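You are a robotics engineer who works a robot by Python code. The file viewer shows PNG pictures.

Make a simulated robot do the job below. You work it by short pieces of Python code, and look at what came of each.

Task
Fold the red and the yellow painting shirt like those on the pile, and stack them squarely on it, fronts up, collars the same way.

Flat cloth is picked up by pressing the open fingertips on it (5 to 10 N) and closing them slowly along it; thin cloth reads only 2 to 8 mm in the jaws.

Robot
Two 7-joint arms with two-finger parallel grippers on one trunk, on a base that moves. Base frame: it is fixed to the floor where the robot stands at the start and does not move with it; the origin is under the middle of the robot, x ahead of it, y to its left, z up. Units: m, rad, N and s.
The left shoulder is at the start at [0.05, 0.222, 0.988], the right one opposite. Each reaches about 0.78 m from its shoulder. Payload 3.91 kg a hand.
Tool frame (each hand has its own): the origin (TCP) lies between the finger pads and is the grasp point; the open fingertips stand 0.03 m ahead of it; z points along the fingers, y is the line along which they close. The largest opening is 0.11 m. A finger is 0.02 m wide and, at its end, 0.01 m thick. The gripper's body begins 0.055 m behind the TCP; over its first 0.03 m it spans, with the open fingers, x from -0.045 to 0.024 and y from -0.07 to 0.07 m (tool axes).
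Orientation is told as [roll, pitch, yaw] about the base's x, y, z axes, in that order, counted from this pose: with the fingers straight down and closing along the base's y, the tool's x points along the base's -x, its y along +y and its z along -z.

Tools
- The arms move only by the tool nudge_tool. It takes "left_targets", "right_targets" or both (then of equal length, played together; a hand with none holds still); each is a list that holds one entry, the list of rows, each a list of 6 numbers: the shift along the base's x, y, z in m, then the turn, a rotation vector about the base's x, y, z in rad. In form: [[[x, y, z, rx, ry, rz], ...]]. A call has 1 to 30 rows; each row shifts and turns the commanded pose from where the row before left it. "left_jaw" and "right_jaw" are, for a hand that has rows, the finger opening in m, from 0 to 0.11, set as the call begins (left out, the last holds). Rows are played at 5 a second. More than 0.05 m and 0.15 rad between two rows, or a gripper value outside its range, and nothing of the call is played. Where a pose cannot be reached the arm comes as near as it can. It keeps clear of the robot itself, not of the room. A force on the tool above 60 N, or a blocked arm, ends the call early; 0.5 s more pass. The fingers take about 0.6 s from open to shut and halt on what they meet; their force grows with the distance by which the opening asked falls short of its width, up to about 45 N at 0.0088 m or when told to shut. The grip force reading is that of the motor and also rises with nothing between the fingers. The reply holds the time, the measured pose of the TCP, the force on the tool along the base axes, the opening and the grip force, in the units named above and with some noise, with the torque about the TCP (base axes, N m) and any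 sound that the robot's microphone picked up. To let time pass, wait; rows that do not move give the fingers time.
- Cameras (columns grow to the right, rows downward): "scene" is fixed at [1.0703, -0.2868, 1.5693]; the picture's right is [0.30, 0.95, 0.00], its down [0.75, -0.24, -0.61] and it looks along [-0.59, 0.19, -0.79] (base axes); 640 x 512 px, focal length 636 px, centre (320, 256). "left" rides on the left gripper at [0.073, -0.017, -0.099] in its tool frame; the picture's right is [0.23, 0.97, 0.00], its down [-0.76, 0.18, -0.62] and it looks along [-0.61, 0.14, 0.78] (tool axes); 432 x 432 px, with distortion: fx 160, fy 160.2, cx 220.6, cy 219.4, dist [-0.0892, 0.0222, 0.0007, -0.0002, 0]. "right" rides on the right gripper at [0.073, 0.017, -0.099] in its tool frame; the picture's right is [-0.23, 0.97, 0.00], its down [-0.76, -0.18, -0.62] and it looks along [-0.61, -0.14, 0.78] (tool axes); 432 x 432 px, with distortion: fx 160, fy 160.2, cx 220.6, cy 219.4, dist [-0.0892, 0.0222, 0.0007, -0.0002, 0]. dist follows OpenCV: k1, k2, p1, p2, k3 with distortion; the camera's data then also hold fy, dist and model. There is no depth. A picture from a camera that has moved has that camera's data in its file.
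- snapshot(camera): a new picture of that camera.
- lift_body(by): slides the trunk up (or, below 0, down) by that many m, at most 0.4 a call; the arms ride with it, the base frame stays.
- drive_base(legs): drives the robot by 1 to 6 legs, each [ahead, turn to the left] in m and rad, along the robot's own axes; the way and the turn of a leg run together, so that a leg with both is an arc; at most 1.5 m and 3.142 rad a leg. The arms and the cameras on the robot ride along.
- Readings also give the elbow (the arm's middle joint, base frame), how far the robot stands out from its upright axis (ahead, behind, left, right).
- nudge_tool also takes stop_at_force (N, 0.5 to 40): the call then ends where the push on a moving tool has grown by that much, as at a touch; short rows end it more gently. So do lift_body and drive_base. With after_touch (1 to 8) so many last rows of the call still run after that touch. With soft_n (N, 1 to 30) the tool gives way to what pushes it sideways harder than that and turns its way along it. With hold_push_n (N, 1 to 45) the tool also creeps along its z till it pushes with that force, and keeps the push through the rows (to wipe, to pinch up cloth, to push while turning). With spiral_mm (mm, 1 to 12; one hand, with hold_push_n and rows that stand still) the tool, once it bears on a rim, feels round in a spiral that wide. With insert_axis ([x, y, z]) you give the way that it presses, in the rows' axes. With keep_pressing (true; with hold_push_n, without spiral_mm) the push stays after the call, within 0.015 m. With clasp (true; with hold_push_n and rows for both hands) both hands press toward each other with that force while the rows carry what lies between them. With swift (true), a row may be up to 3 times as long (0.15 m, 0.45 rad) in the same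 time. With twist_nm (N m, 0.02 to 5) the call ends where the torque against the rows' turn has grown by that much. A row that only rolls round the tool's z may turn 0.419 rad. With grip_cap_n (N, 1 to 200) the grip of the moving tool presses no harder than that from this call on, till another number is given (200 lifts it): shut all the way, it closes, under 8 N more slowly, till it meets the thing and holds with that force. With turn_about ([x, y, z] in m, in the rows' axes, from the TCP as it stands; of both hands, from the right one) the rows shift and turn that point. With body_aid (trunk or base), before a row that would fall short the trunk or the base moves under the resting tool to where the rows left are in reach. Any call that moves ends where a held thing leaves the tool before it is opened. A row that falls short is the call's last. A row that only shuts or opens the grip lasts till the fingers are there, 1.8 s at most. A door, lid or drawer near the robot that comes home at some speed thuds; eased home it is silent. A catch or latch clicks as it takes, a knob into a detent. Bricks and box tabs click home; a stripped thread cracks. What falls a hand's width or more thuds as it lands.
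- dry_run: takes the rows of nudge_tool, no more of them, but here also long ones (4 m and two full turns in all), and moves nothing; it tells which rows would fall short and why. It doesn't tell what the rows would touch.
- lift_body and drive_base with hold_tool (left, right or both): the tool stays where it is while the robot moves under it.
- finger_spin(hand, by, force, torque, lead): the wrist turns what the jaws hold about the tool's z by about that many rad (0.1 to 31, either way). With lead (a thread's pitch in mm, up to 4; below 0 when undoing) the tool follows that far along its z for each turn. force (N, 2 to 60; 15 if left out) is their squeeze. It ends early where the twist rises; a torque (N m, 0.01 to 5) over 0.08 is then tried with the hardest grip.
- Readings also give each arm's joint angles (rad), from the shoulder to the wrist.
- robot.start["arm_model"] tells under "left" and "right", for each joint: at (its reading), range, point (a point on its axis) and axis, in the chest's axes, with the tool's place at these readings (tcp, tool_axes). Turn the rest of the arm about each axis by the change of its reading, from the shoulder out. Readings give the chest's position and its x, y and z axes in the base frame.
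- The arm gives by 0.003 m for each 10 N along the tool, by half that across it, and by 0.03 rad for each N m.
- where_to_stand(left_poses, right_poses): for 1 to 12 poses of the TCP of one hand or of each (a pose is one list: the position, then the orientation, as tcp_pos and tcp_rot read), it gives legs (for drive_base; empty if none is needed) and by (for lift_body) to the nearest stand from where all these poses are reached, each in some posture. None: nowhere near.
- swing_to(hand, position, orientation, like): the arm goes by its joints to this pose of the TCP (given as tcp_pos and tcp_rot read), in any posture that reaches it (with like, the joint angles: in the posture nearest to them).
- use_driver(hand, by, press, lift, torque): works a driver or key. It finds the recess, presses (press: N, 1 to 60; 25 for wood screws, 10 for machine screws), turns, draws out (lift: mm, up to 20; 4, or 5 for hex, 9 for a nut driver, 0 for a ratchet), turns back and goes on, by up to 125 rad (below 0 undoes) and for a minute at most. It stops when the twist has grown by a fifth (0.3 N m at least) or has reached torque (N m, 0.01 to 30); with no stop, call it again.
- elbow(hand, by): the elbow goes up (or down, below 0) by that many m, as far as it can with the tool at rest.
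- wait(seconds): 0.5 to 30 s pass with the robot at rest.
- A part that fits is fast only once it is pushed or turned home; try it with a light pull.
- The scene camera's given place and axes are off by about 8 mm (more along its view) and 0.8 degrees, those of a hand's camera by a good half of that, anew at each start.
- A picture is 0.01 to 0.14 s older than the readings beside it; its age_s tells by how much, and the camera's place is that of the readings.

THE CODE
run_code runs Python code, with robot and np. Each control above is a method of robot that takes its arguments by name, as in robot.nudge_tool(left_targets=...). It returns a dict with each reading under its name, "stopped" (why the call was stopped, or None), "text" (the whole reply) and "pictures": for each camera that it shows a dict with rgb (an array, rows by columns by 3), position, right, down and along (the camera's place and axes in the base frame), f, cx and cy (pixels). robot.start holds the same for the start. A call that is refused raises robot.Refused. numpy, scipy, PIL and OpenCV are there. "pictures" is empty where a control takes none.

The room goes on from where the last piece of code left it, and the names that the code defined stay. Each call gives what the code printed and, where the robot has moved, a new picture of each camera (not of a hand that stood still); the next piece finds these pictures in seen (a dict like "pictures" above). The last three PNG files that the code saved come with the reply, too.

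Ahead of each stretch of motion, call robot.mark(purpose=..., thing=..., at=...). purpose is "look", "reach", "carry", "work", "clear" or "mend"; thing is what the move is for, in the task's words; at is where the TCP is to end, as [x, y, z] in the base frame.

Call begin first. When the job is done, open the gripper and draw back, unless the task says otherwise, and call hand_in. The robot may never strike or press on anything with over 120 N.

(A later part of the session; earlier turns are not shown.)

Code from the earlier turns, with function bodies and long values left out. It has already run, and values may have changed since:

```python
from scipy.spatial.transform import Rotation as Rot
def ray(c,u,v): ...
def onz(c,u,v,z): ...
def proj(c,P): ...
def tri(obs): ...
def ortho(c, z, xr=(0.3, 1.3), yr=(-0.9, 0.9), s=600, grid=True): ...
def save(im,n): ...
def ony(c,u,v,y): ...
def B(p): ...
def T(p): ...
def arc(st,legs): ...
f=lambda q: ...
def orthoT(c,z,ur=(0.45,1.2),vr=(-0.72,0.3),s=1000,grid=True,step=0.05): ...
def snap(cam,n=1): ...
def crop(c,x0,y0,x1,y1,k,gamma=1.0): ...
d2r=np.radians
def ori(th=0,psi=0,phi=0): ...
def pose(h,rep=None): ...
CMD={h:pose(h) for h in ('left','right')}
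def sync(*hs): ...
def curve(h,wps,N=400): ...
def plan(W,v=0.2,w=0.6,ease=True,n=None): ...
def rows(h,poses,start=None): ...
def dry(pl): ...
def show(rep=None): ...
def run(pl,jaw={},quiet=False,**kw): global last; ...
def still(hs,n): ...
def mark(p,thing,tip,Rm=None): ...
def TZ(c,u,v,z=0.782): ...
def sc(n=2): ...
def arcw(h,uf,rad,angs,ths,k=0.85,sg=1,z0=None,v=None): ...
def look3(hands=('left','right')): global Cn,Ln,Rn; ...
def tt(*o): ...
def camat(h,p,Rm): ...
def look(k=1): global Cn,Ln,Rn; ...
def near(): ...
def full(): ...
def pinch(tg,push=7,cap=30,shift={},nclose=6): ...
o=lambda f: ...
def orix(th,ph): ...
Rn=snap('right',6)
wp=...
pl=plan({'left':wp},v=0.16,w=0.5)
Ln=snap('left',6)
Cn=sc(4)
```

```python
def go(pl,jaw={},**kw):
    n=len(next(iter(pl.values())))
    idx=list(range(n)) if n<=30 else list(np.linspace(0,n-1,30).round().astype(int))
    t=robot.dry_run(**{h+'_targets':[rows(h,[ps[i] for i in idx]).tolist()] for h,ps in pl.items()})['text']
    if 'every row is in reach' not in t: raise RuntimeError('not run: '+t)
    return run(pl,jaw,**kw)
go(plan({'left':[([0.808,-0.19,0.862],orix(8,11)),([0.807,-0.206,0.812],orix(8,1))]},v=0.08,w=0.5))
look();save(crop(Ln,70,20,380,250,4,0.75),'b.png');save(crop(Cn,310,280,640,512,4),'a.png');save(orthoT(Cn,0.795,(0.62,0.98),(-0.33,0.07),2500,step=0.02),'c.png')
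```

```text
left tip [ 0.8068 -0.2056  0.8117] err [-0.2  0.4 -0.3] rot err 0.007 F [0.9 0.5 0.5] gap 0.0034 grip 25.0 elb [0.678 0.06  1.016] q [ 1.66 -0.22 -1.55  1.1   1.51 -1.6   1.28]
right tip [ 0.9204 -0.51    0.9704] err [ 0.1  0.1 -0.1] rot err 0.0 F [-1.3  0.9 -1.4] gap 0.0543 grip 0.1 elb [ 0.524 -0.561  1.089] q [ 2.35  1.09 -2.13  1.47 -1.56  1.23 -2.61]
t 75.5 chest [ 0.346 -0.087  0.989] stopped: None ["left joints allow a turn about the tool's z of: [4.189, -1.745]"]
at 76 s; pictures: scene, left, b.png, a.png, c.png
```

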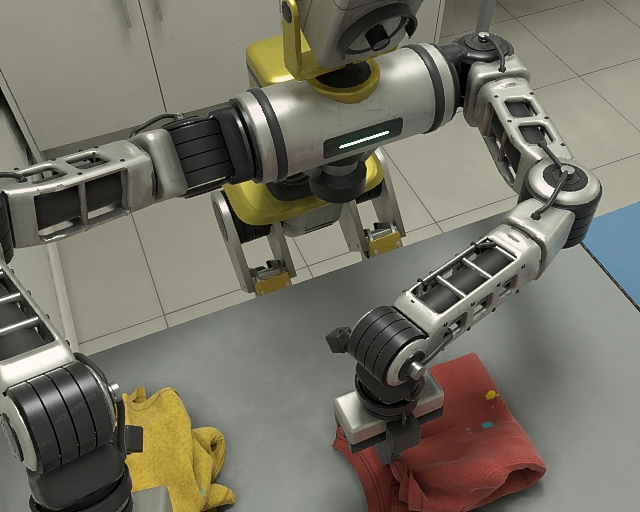

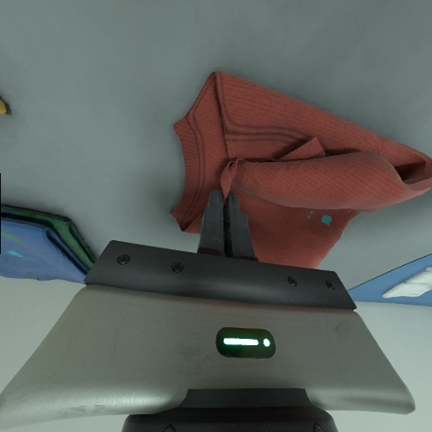

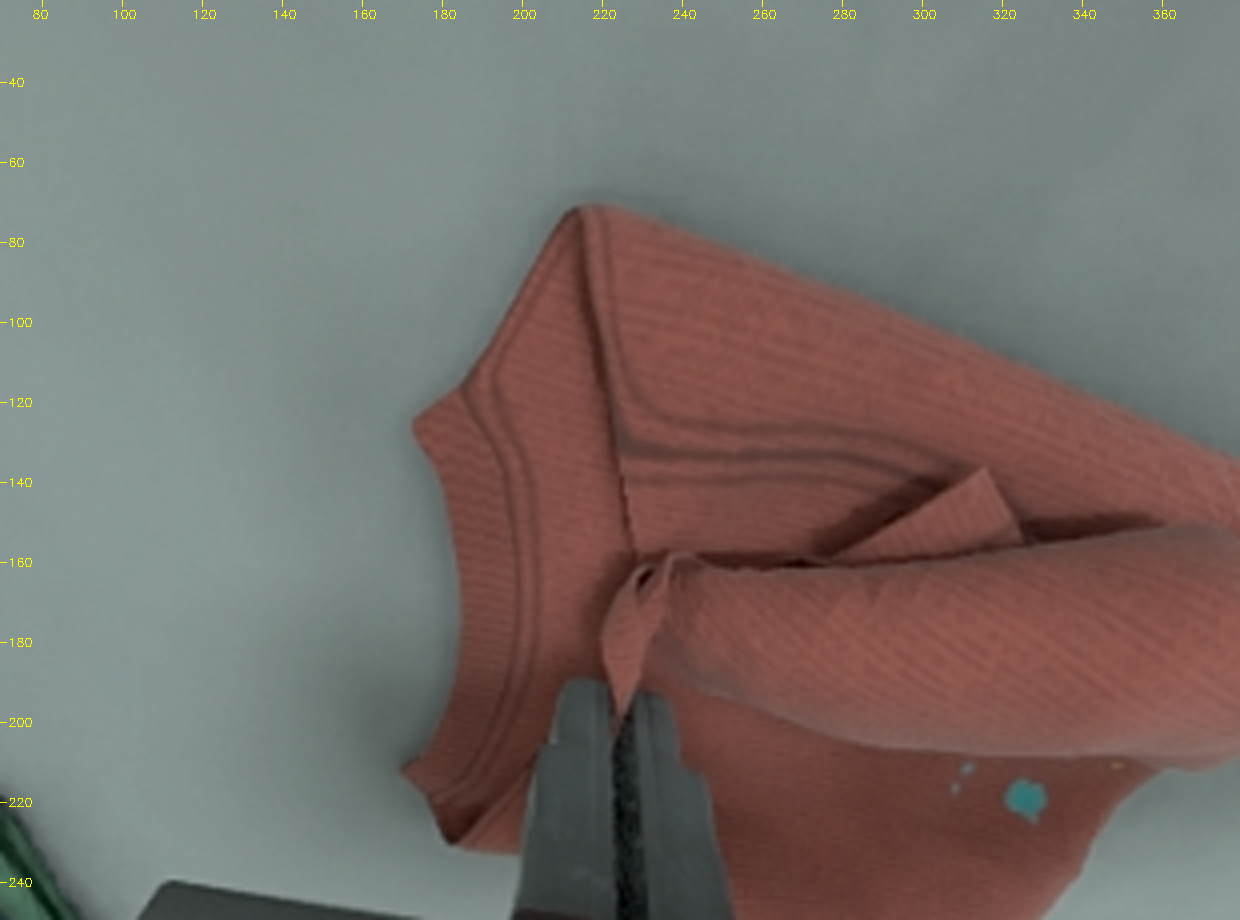

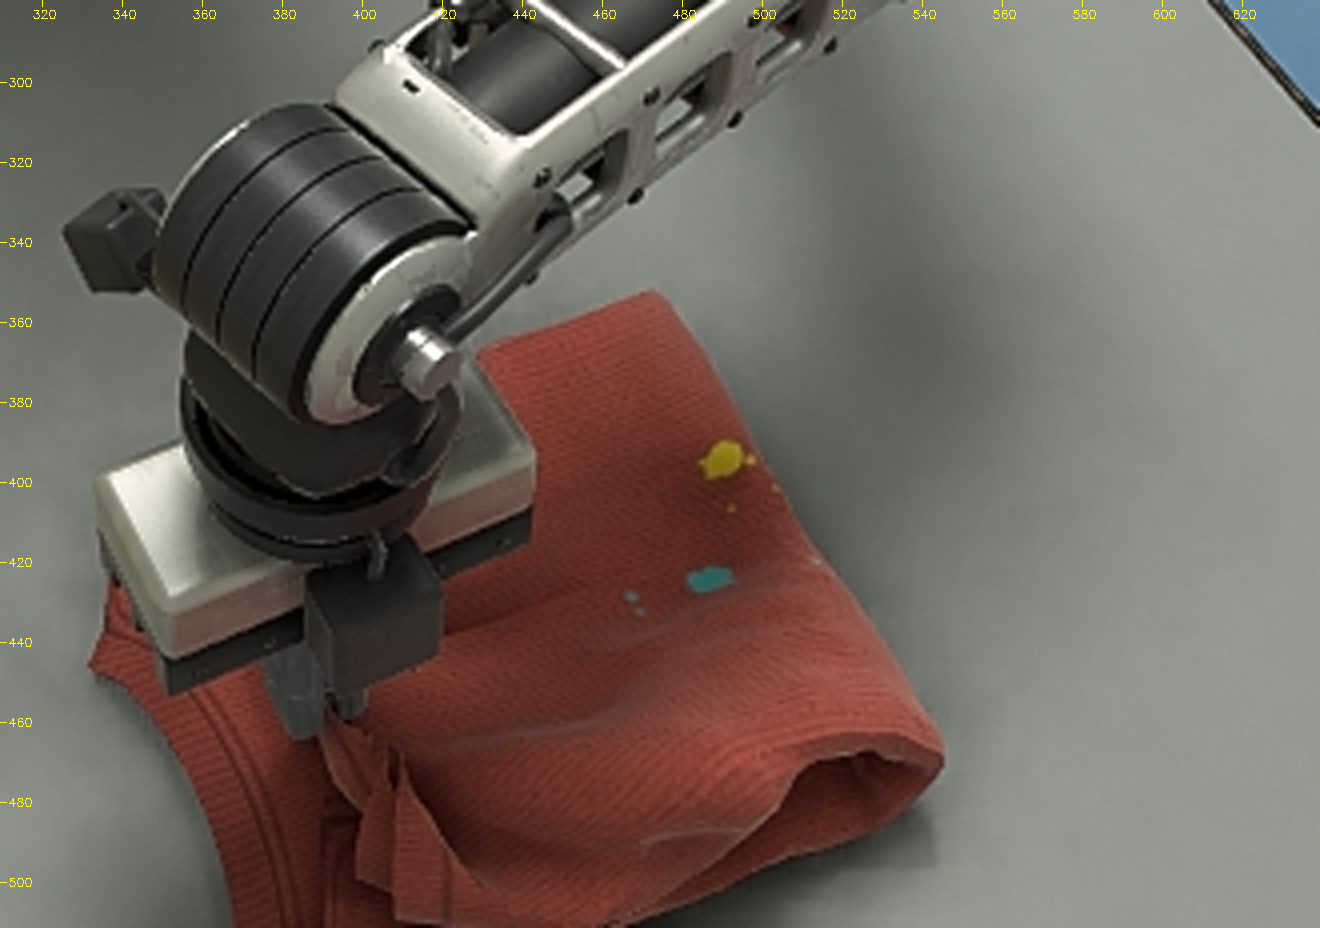

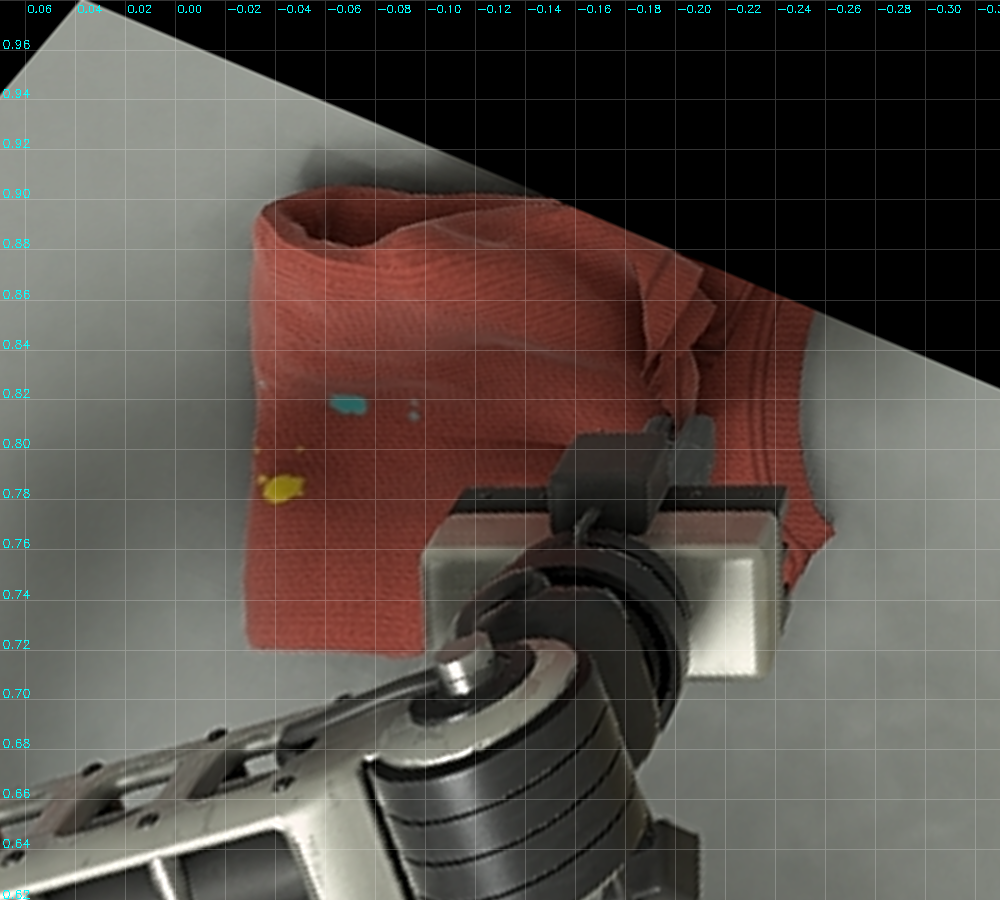

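```python
mark('mend','red painting shirt',[0.77,-0.175,0.88],orix(-8,0))
go(plan({'left':[([0.796,-0.192,0.852],orix(2,0)),([0.77,-0.172,0.882],orix(-8,0))]},v=0.09,w=0.4))
look();save(crop(Ln,70,20,380,280,4,0.75),'b.png');save(crop(Cn,310,280,640,512,4),'a.png')
```

```text
left tip [ 0.7701 -0.1721  0.8826] err [ 0.1 -0.1  0.6] rot err 0.007 F [ 2.2  0.8 -1.6] gap 0.0034 grip 25.2 elb [0.68  0.082 1.039] q [ 1.73 -0.14 -1.4   1.05  1.77 -1.83  1.22]
right tip [ 0.9204 -0.5102  0.9703] err [ 0.1 -0.1 -0.2] rot err 0.0 F [-1.3  0.8 -1.3] gap 0.0543 grip 0.1 elb [ 0.524 -0.561  1.089] q [ 2.35  1.09 -2.13  1.47 -1.56  1.23 -2.61]
t 77.5 chest [ 0.346 -0.087  0.99 ] stopped: None ["left joints allow a turn about the tool's z of: [4.189, -1.745]"]
at 78 s; pictures: scene, left, b.png, a.png
```

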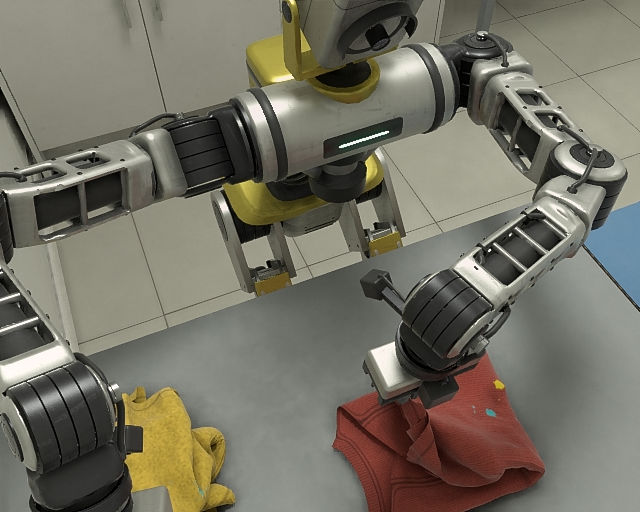

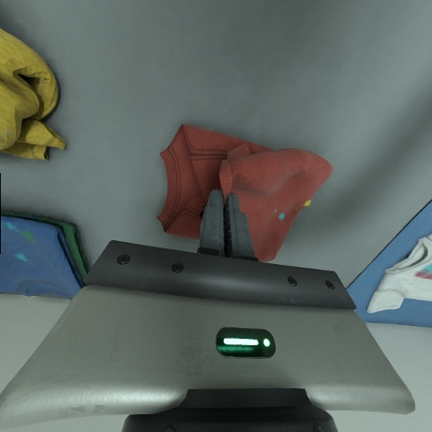

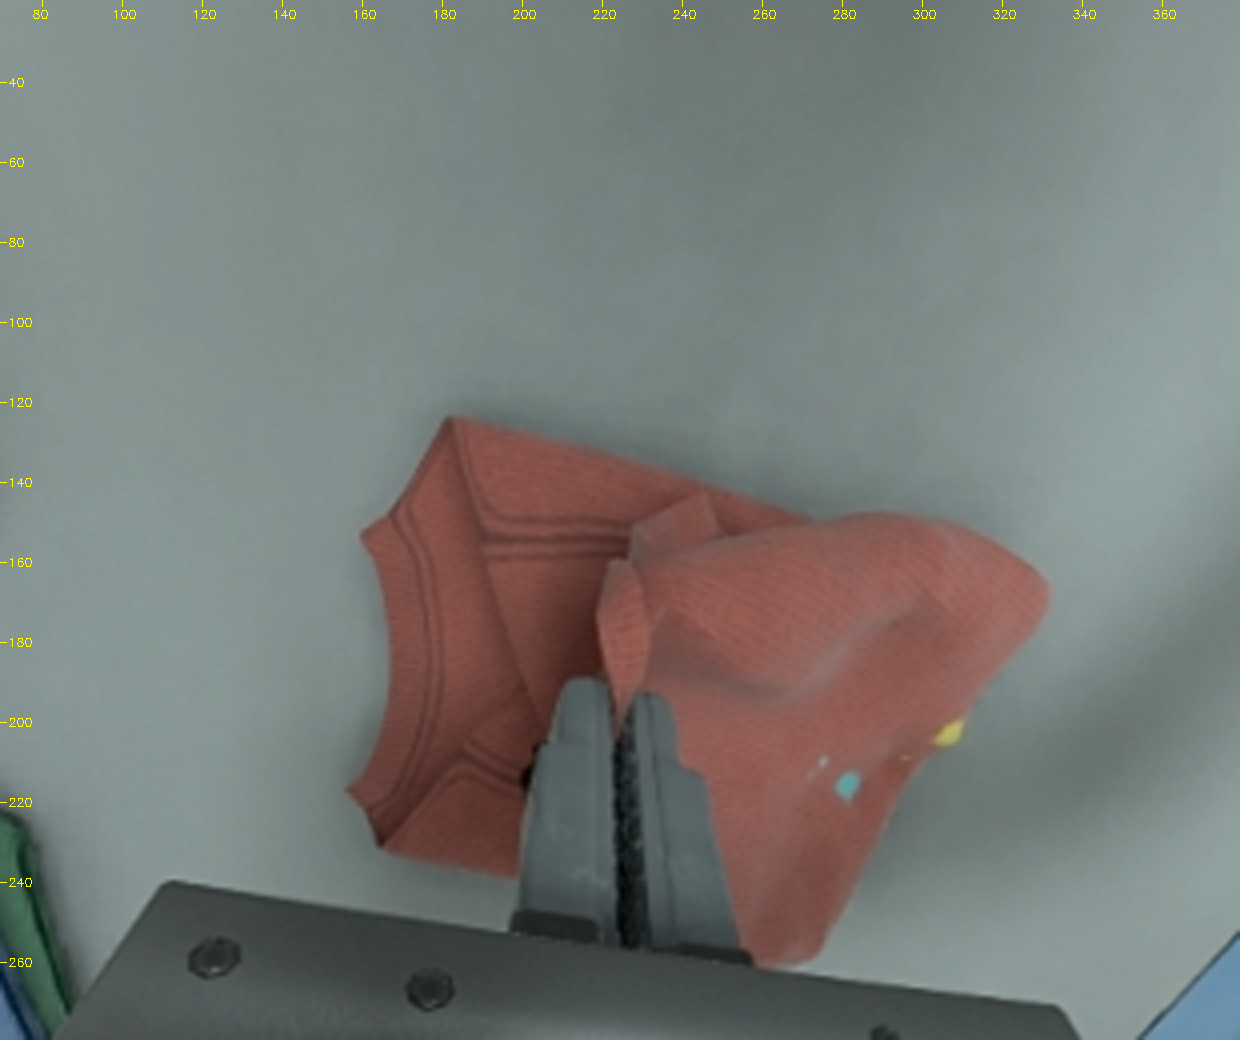

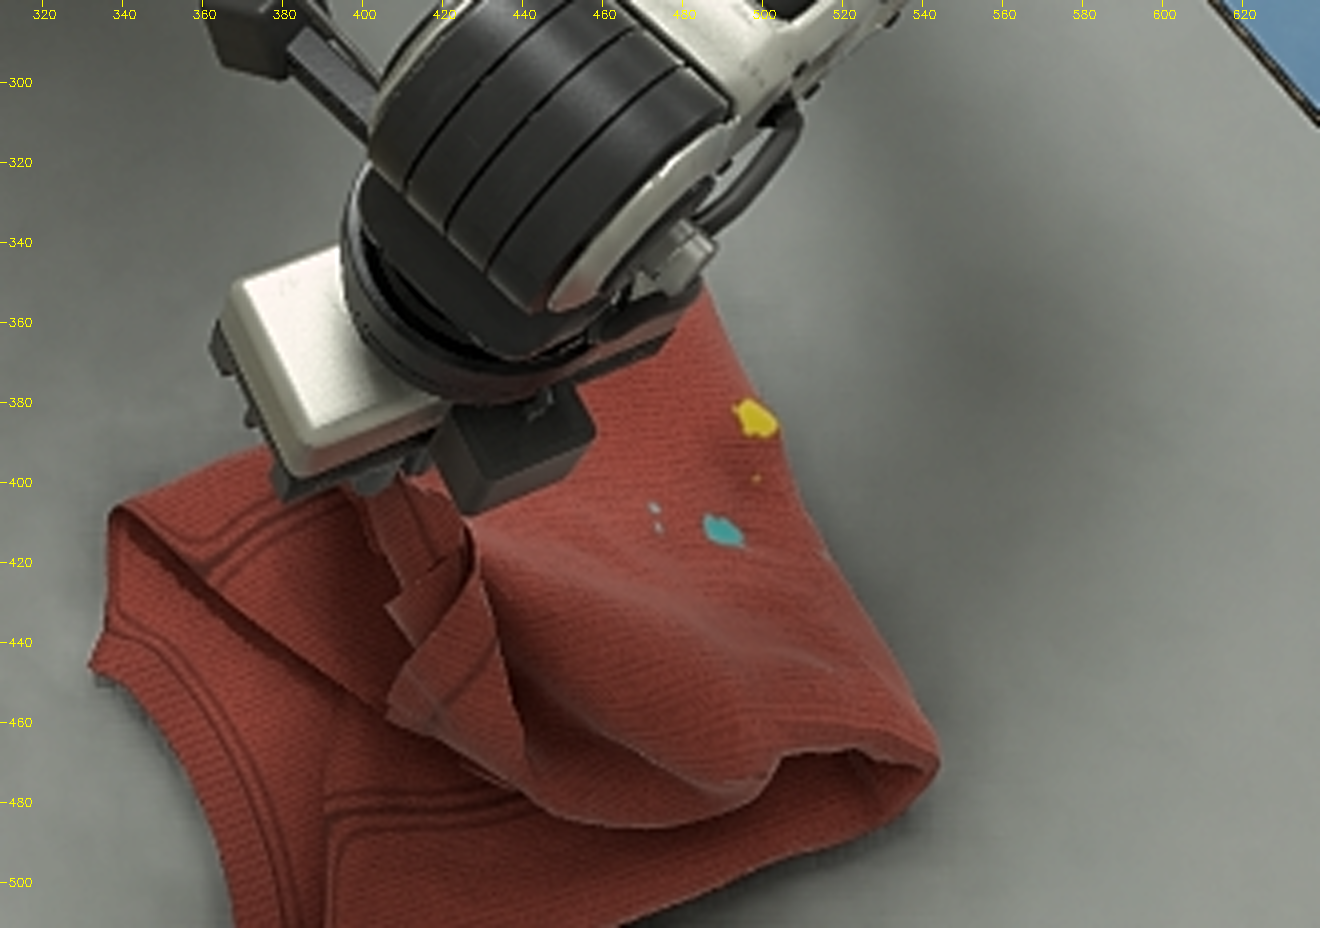

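```python
FL=Rot.from_euler('z',np.pi).as_matrix()
def flip(Rm): return Rm@FL
def dryw(W):
    t=robot.dry_run(**{h+'_targets':[rows(h,[(np.array(p,float),Rm) for p,Rm in w]).tolist()] for h,w in W.items()})['text']
    print(t); return t
for uc,v0 in [(0.72,0.082),(0.72,0.06),(0.74,0.06),(0.70,0.09)]:
    vm=v0-0.184; ve=v0-0.368
    W={'left':[([0.80,-0.03,0.96],orix(8,0)),([uc,v0,0.80],orix(8,-3)),([uc-0.06,v0,0.82],orix(18,-3)),([uc-0.06,v0,0.785],orix(18,-3)),([uc-0.06,v0-0.055,0.90],orix(18,3)),([uc-0.06,vm,0.94],orix(18,8)),([uc-0.06,ve+0.055,0.90],orix(18,0)),([uc-0.06,ve,0.81],orix(18,-10))],
       'right':[([0.81,-0.33,0.90],ori(0,-90)),([uc,-0.32,0.79],ori(0,-90)),([uc+0.06,v0-0.15,0.85],ori(0,-170)),([uc+0.06,v0,0.785],flip(orix(3,-3))),([uc+0.06,v0-0.055,0.90],flip(orix(3,8))),([uc+0.06,vm,0.94],flip(orix(3,18))),([uc+0.06,ve+0.055,0.90],flip(orix(3,22))),([uc+0.06,ve,0.81],flip(orix(3,25)))]}
    print(uc,v0);dryw(W)
```

```text
0.72 0.082
left hand would fall short: row 3, 4 (row 3: joint 4 at its end (1 is at the shoulder); short by 0.007 m and 0.017 rad; another posture of the arm reaches the last pose; with body_aid the robot looks for a place from which the rows are in reach)
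0.72 0.06
left hand would fall short: row 4 (row 4: joint 4 at its end (1 is at the shoulder); short by 0.032 m and 0.0 rad; another posture of the arm reaches the last pose; with body_aid the robot looks for a place from which the rows are in reach)
0.74 0.06
every row is in reach
0.7 0.09
left hand would fall short: row 3, 4, 5 (row 3: joint 4 at its end (1 is at the shoulder); short by 0.022 m and 0.052 rad; another posture of the arm reaches the last pose; with body_aid the robot looks for a place from which the rows are in reach)
at 78 s; pictures: scene
```

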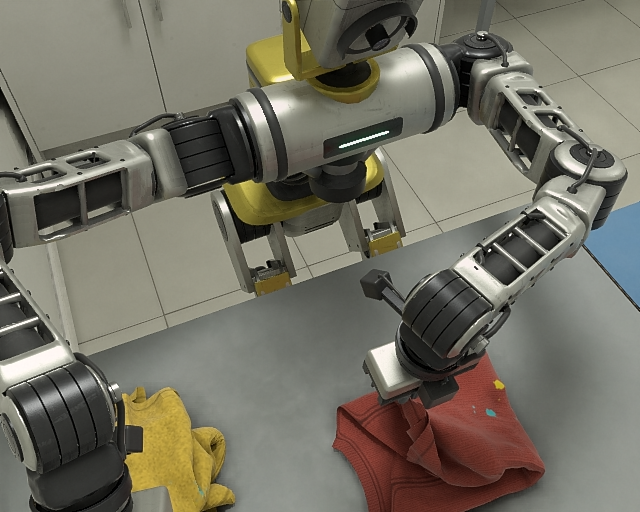

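```python
mark('mend','red painting shirt',[0.807,-0.228,0.783],ori(0,-90))
pl=plan({'left':[([0.79,-0.125,0.925],orix(-2,3)),([0.805,-0.06,0.955],orix(4,3)),([0.812,0.0,0.956],orix(8,0))],
         'right':[([0.88,-0.42,0.93],ori(22,-35)),([0.83,-0.29,0.86],ori(8,-68)),([0.807,-0.229,0.80],ori(0,-90))]},v=0.2,w=0.72)
go(pl,jaw={'right':0.062})
look();save(np.hstack([crop(Ln,110,40,380,280,3,0.75),crop(Rn,100,0,370,240,3,0.75)]),'b.png');save(crop(Cn,310,260,640,512,4),'a.png')
```

```text
left tip [ 8.117e-01 -4.000e-04  9.560e-01] err [-0.3 -0.4 -0. ] rot err 0.008 F [1.2 1.7 0.1] gap 0.0034 grip 25.3 elb [0.648 0.242 1.097] q [ 1.96  0.4  -1.49  1.51  1.79 -1.76  1.11]
right tip [ 0.8071 -0.229   0.8002] err [ 0.1 -0.   0.2] rot err 0.006 F [-1.   0.8 -0.7] gap 0.0624 grip 0.2 elb [ 0.639 -0.448  1.105] q [ 2.07  0.57 -2.15  1.71 -1.17  1.24 -0.59]
t 80.5 chest [ 0.346 -0.087  0.99 ] stopped: None ["left joints allow a turn about the tool's z of: [4.014, -1.92]", "right joints allow a turn about the tool's z of: [3.665, -2.443]"]
at 81 s; pictures: scene, right, left, b.png, a.png
```

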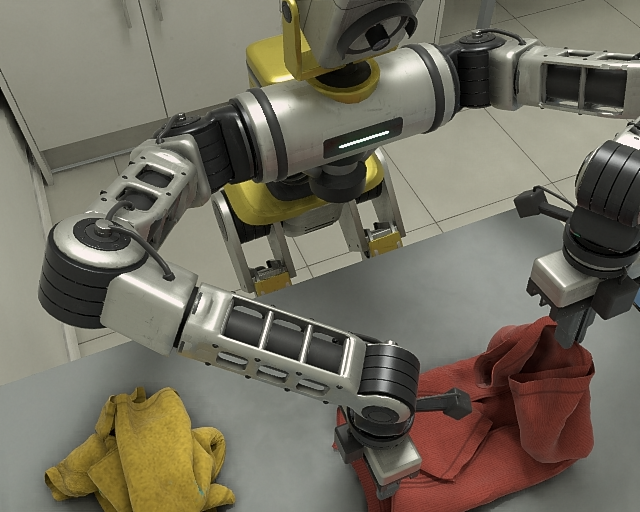

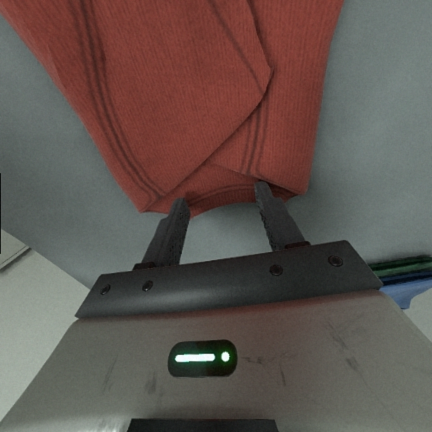

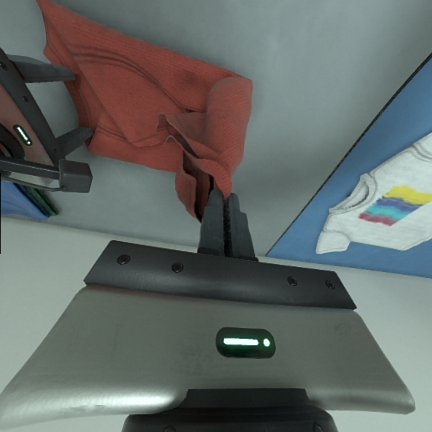

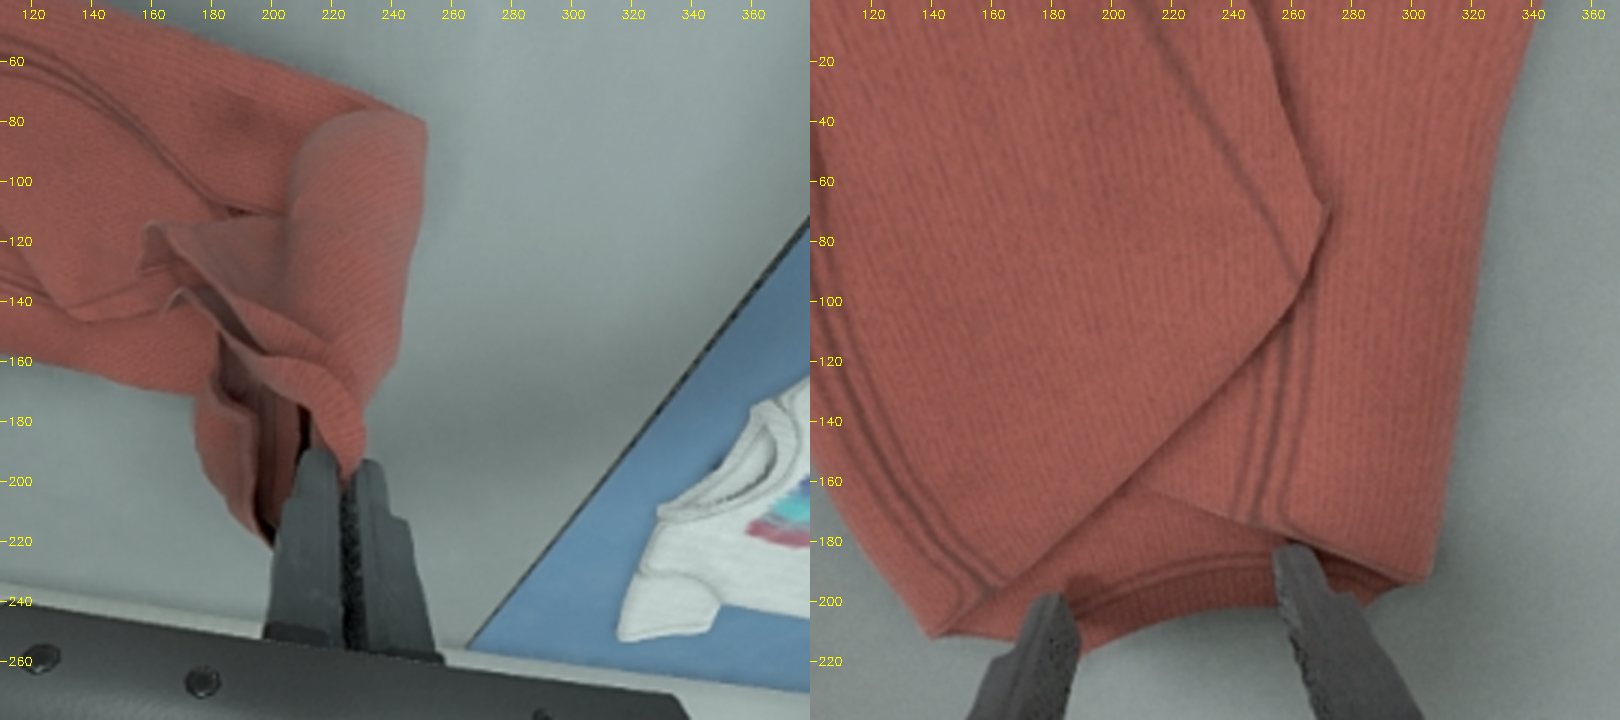

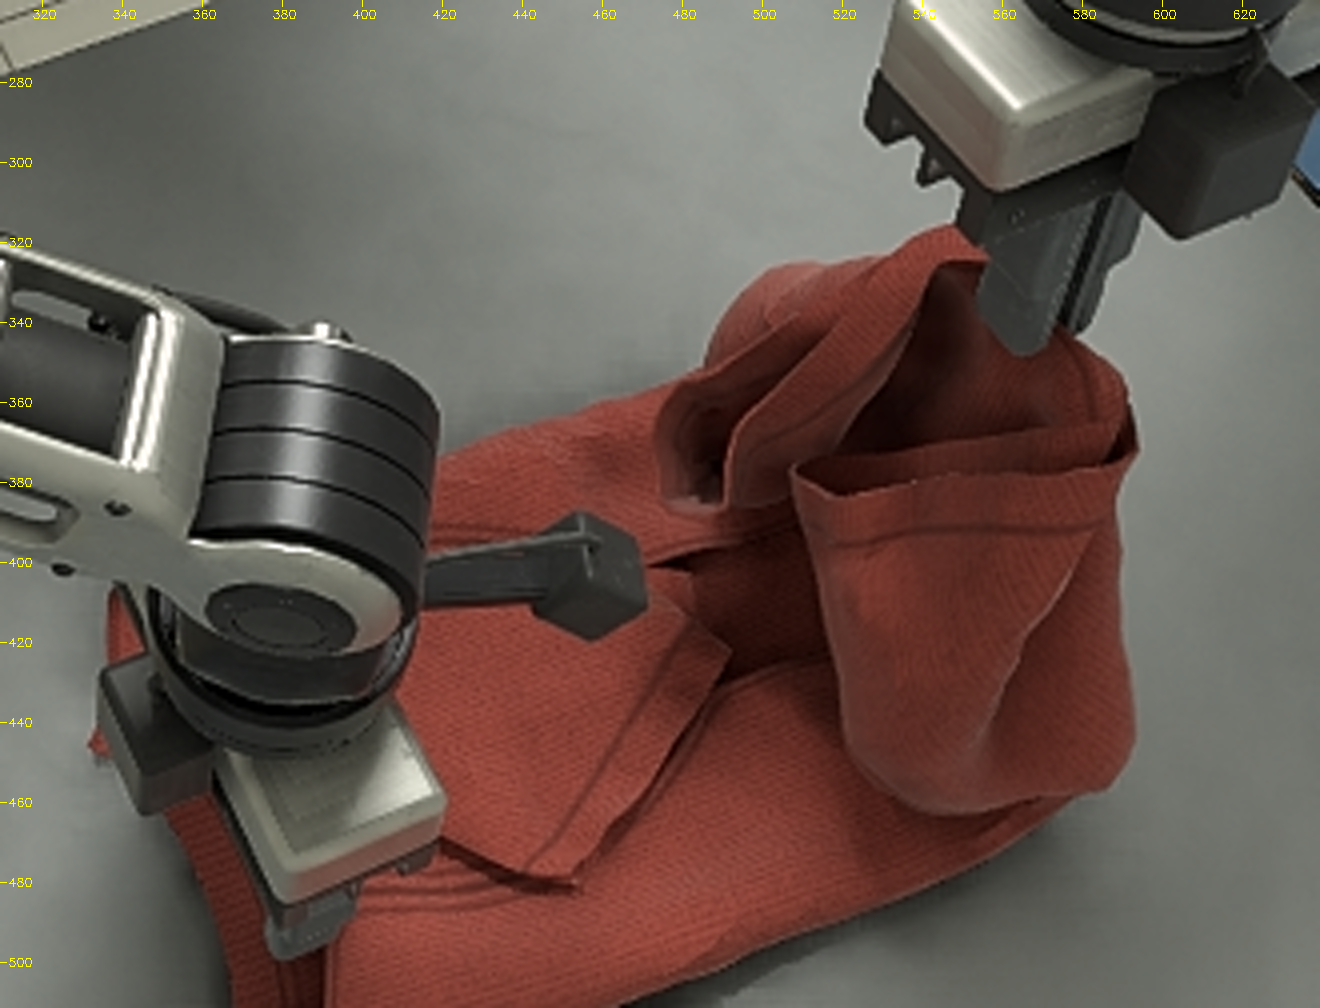

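```python
run(plan({'right':[([0.807,-0.231,0.786],None)]},v=0.04,ease=False),quiet=True)
run(still(('right',),4),hold_push_n=5)
pr=CMD['right'][0].copy(); D=np.array([-0.067,-0.105,0])
mark('mend','red painting shirt',pr+D,ori(0,-90))
fr=[0.25,0.5,0.75,1.0]
Lw=[[0.813,0.055,0.935],[0.815,0.11,0.895],[0.817,0.148,0.845],[0.818,0.161,0.794]]
pl=plan({'left':[(np.array(p)+D*f,orix(8,ph)) for p,f,ph in zip(Lw,fr,[-5,-12,-18,-22])],'right':[(pr+D*f,None) for f in fr]},v=0.09,w=0.5)
go(pl)
look();save(np.hstack([crop(Ln,20,40,330,280,3,0.75),crop(Rn,100,0,370,240,3,0.75)]),'b.png');save(orthoT(Cn,0.786,(0.55,0.95),(-0.45,0.15),1800),'c.png')
```

```text
left tip [ 8.113e-01 -2.000e-04  9.563e-01] err [-0.7 -0.2  0.3] rot err 0.008 F [1.5 2.3 0.1] gap 0.0034 grip 24.9 elb [0.648 0.242 1.097] q [ 1.96  0.4  -1.49  1.51  1.79 -1.76  1.11]
right tip [ 0.8076 -0.2307  0.7823] err [ 0.6  0.3 -3.7] rot err 0.005 F [-0.3  0.6  5.5] gap 0.0624 grip 0.1 elb [ 0.642 -0.449  1.097] q [ 2.04  0.57 -2.17  1.72 -1.21  1.21 -0.58]
t 82.9 chest [ 0.346 -0.087  0.99 ] stopped: None ["right joints allow a turn about the tool's z of: [3.665, -2.443]"]
left tip [0.751  0.0557 0.7939] err [ 0.  -0.3 -0.1] rot err 0.004 F [0.2 0.4 1.8] gap 0.0034 grip 25.0 elb [0.564 0.378 0.985] q [ 1.54  0.99 -1.51  2.08  1.64 -1.21  1.08]
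right tip [ 0.741  -0.3344  0.7821] err [ 0.4  1.3 -0.2] rot err 0.0 F [1.1 4.4 5.2] gap 0.0624 grip 0.2 elb [ 0.558 -0.552  1.063] q [ 2.09  1.03 -2.15  2.04 -1.39  1.34 -0.63]
t 85.9 chest [ 0.346 -0.087  0.989] stopped: None ["left joints allow a turn about the tool's z of: [4.014, -1.92]", "right joints allow a turn about the tool's z of: [3.665, -2.269]"]
at 86 s; pictures: scene, right, left, b.png, c.png
```

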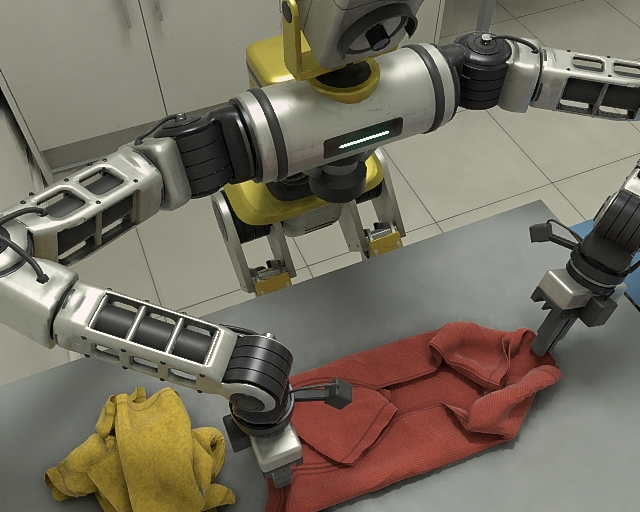

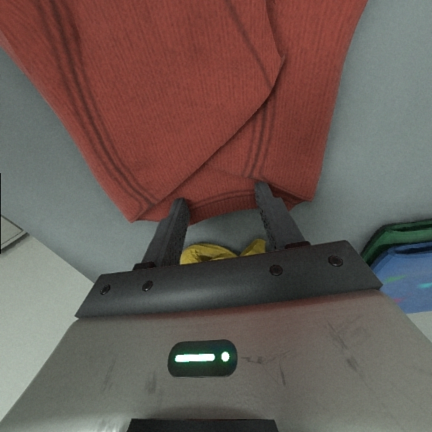

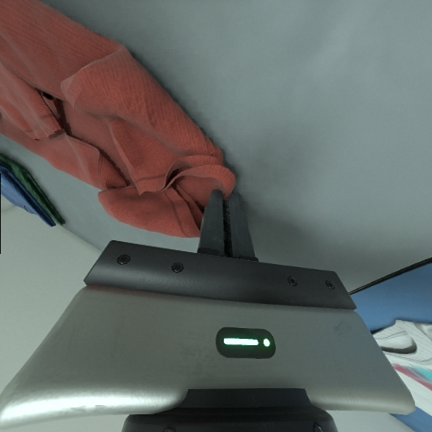

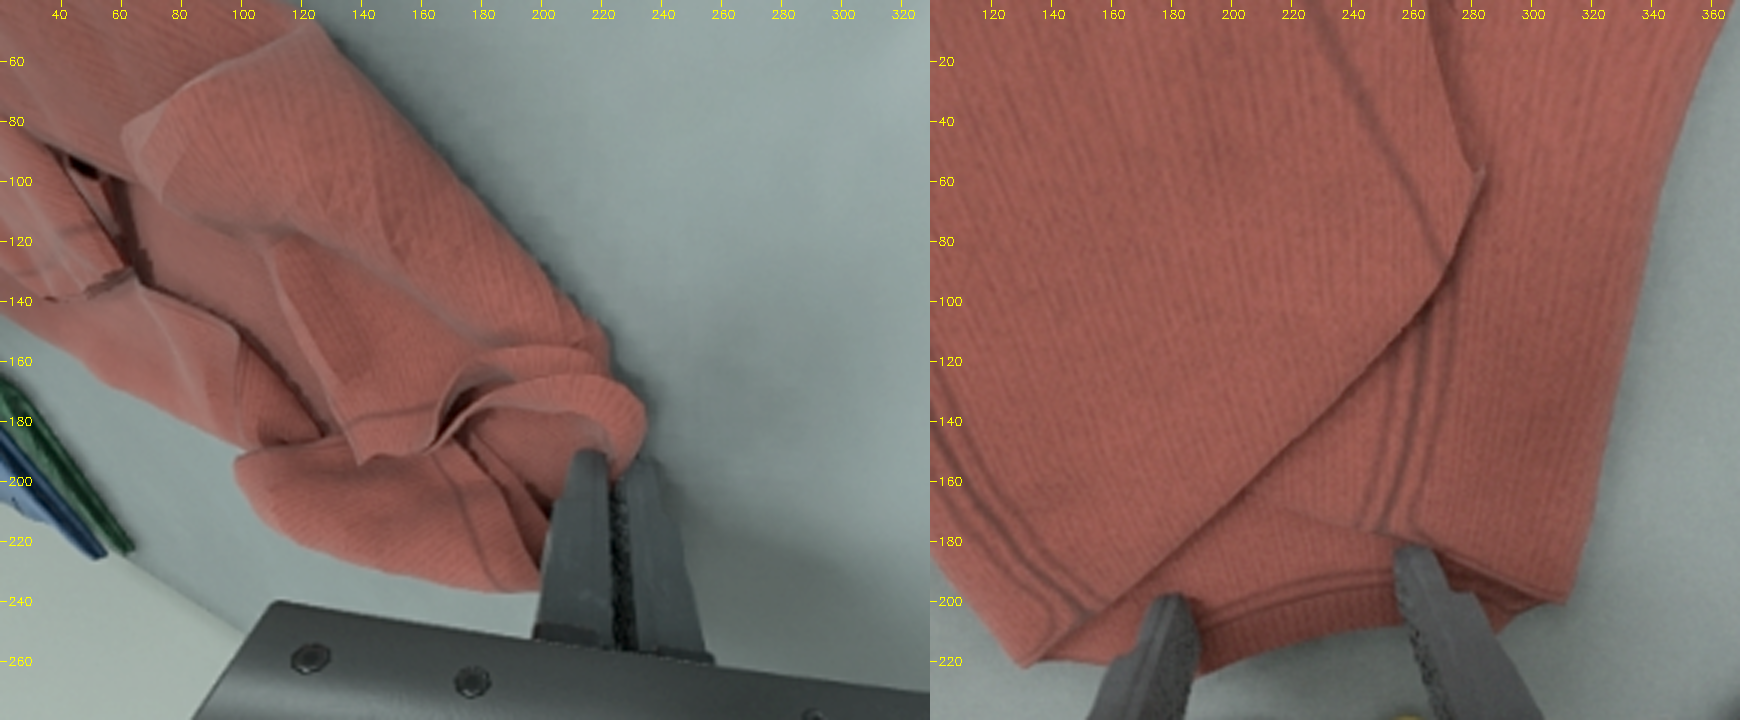

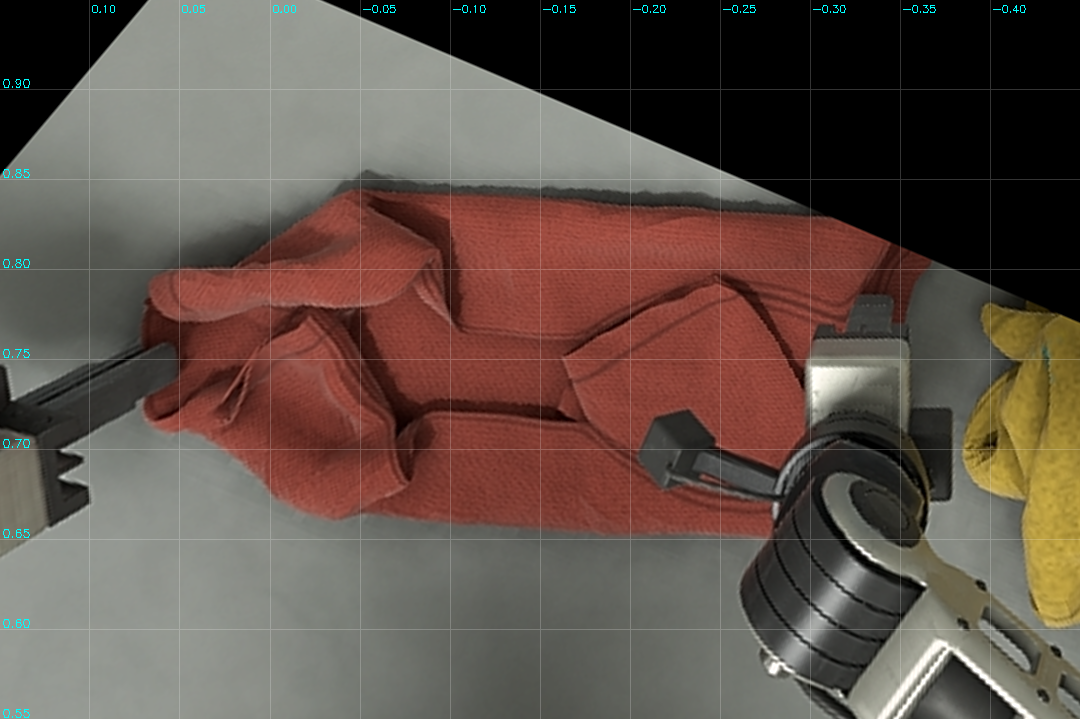

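```python
Cn=sc(8);Ln=snap('left',8)
save(crop(Cn,415,305,575,455,8,0.8),'a.png');save(crop(Ln,40,30,250,245,5,0.8),'b.png')
```

```text
at 86 s; pictures: a.png, b.png
```

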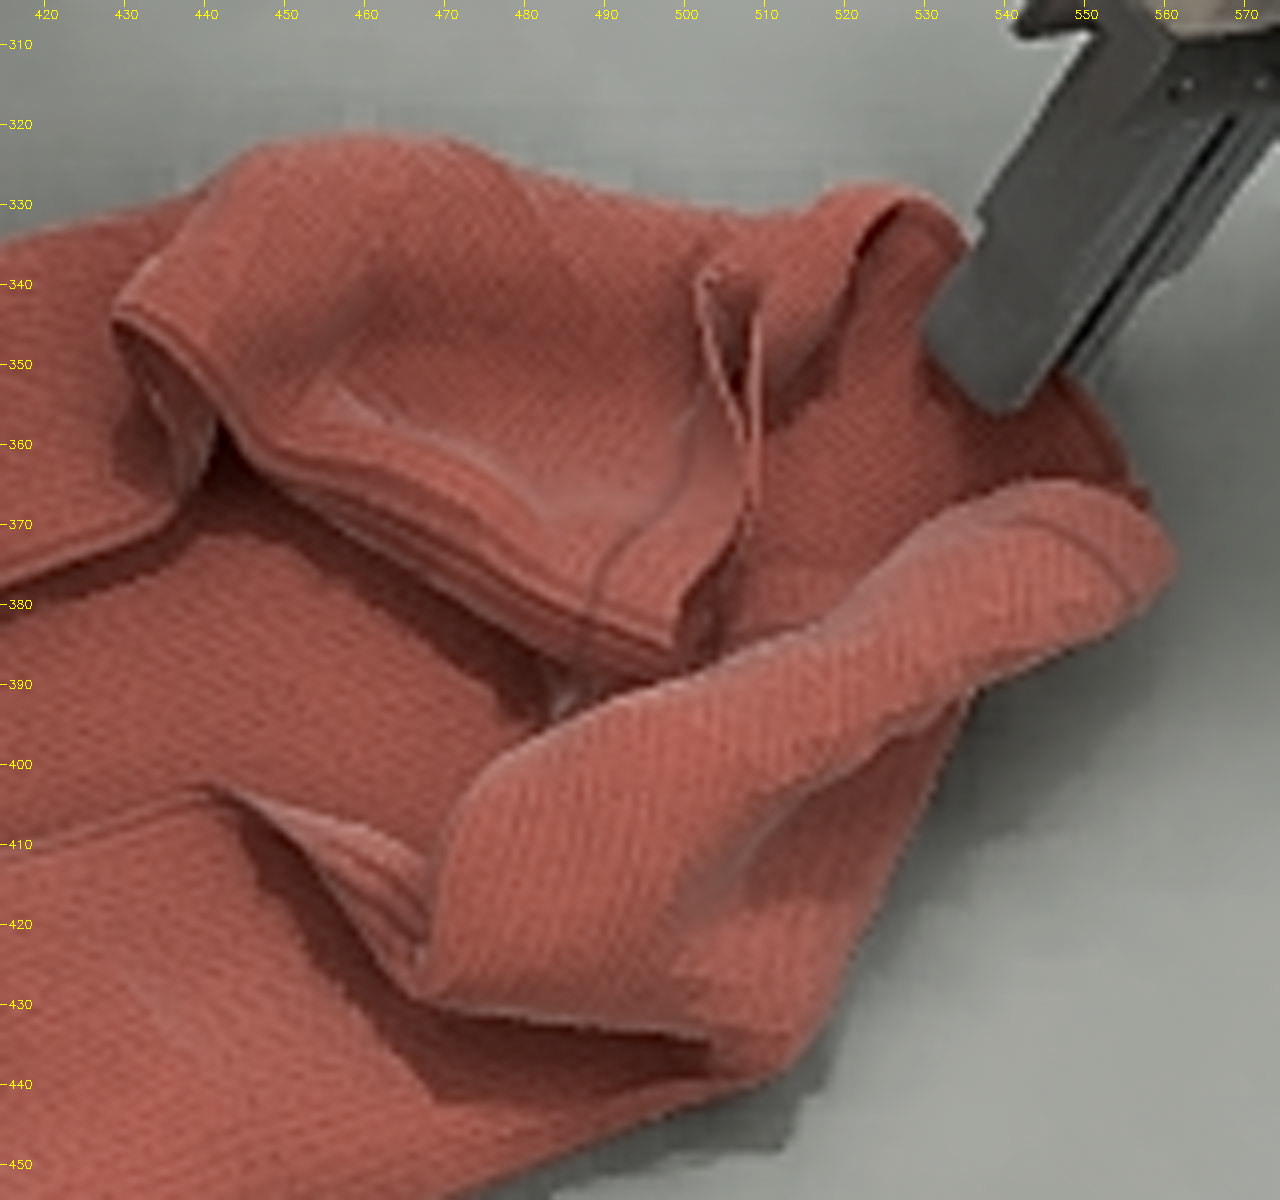

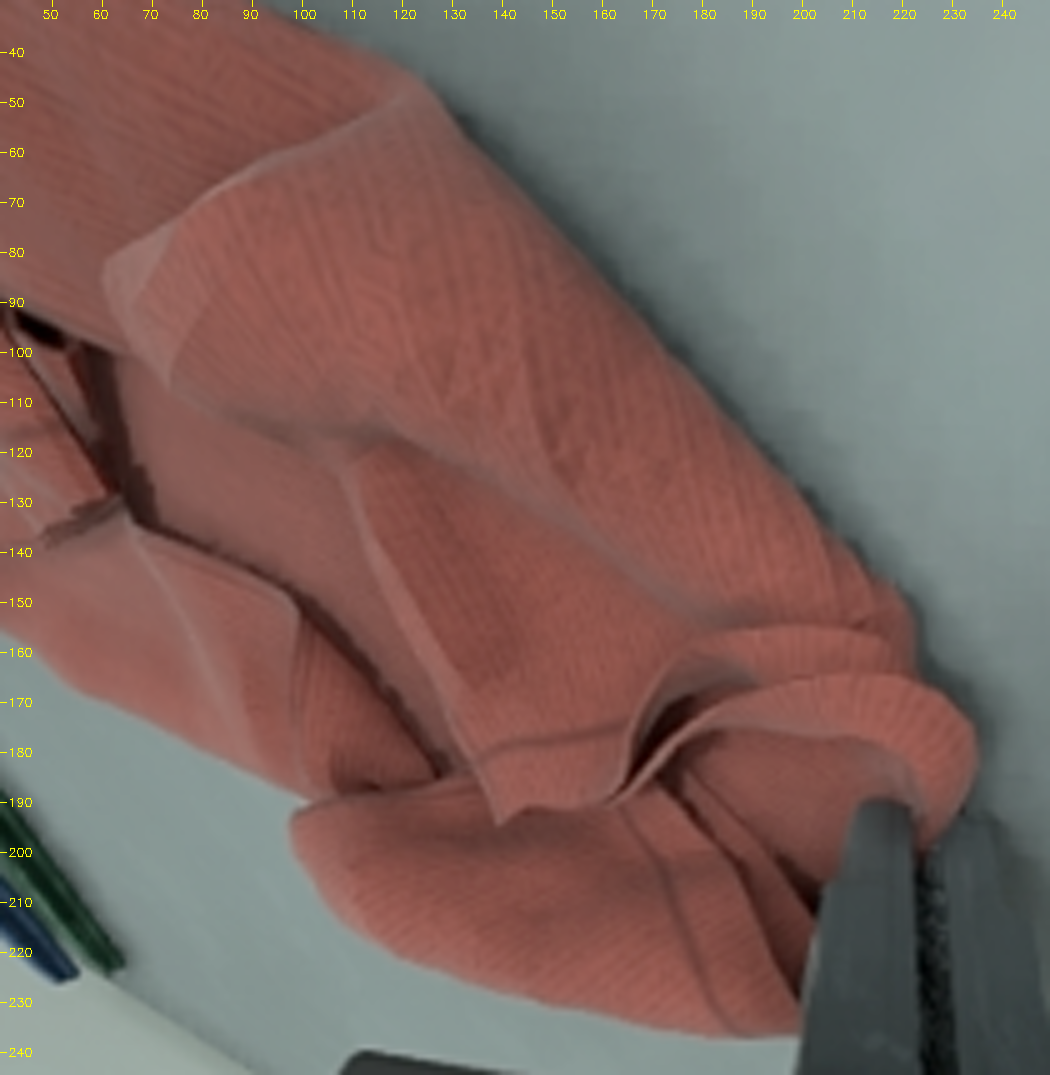

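```python
mark('mend','red painting shirt',[0.75,0.03,0.875],ori(0,-90))
pl=plan({'left':[([0.751,0.075,0.796],orix(8,-14)),([0.751,0.098,0.798],orix(6,-6)),([0.751,0.095,0.85],ori(3,-30)),([0.752,0.02,0.885],ori(0,-90))]},v=0.12,w=0.72)
pl={h:[CMD[h]]+pl[h] for h in pl}
go(pl,jaw={'left':0.02})
look();Cn=sc(6);Ln=snap('left',6)
save(crop(Cn,415,305,595,455,7,0.8),'a.png');save(crop(Ln,120,100,330,260,6,0.8),'b.png');save(orthoT(Cn,0.786,(0.55,0.95),(-0.45,0.15),1800),'c.png')
```

```text
left tip [0.752  0.0196 0.8857] err [ 0.  -0.4  0.7] rot err 0.006 F [ 0.2  2.  -1. ] gap 0.0205 grip 0.2 elb [0.646 0.281 1.045] q [ 1.77  0.55 -1.43  1.79  1.79 -1.77 -0.32]
right tip [ 0.741  -0.3347  0.7821] err [ 0.4  1.  -0.2] rot err 0.002 F [1.  4.2 5.1] gap 0.0624 grip 0.1 elb [ 0.558 -0.552  1.063] q [ 2.09  1.03 -2.15  2.04 -1.39  1.34 -0.63]
t 94.8 chest [ 0.346 -0.087  0.99 ] stopped: None ["left joints allow a turn about the tool's z of: [2.618, -3.84]"]
at 95 s; pictures: scene, left, a.png, b.png, c.png
```

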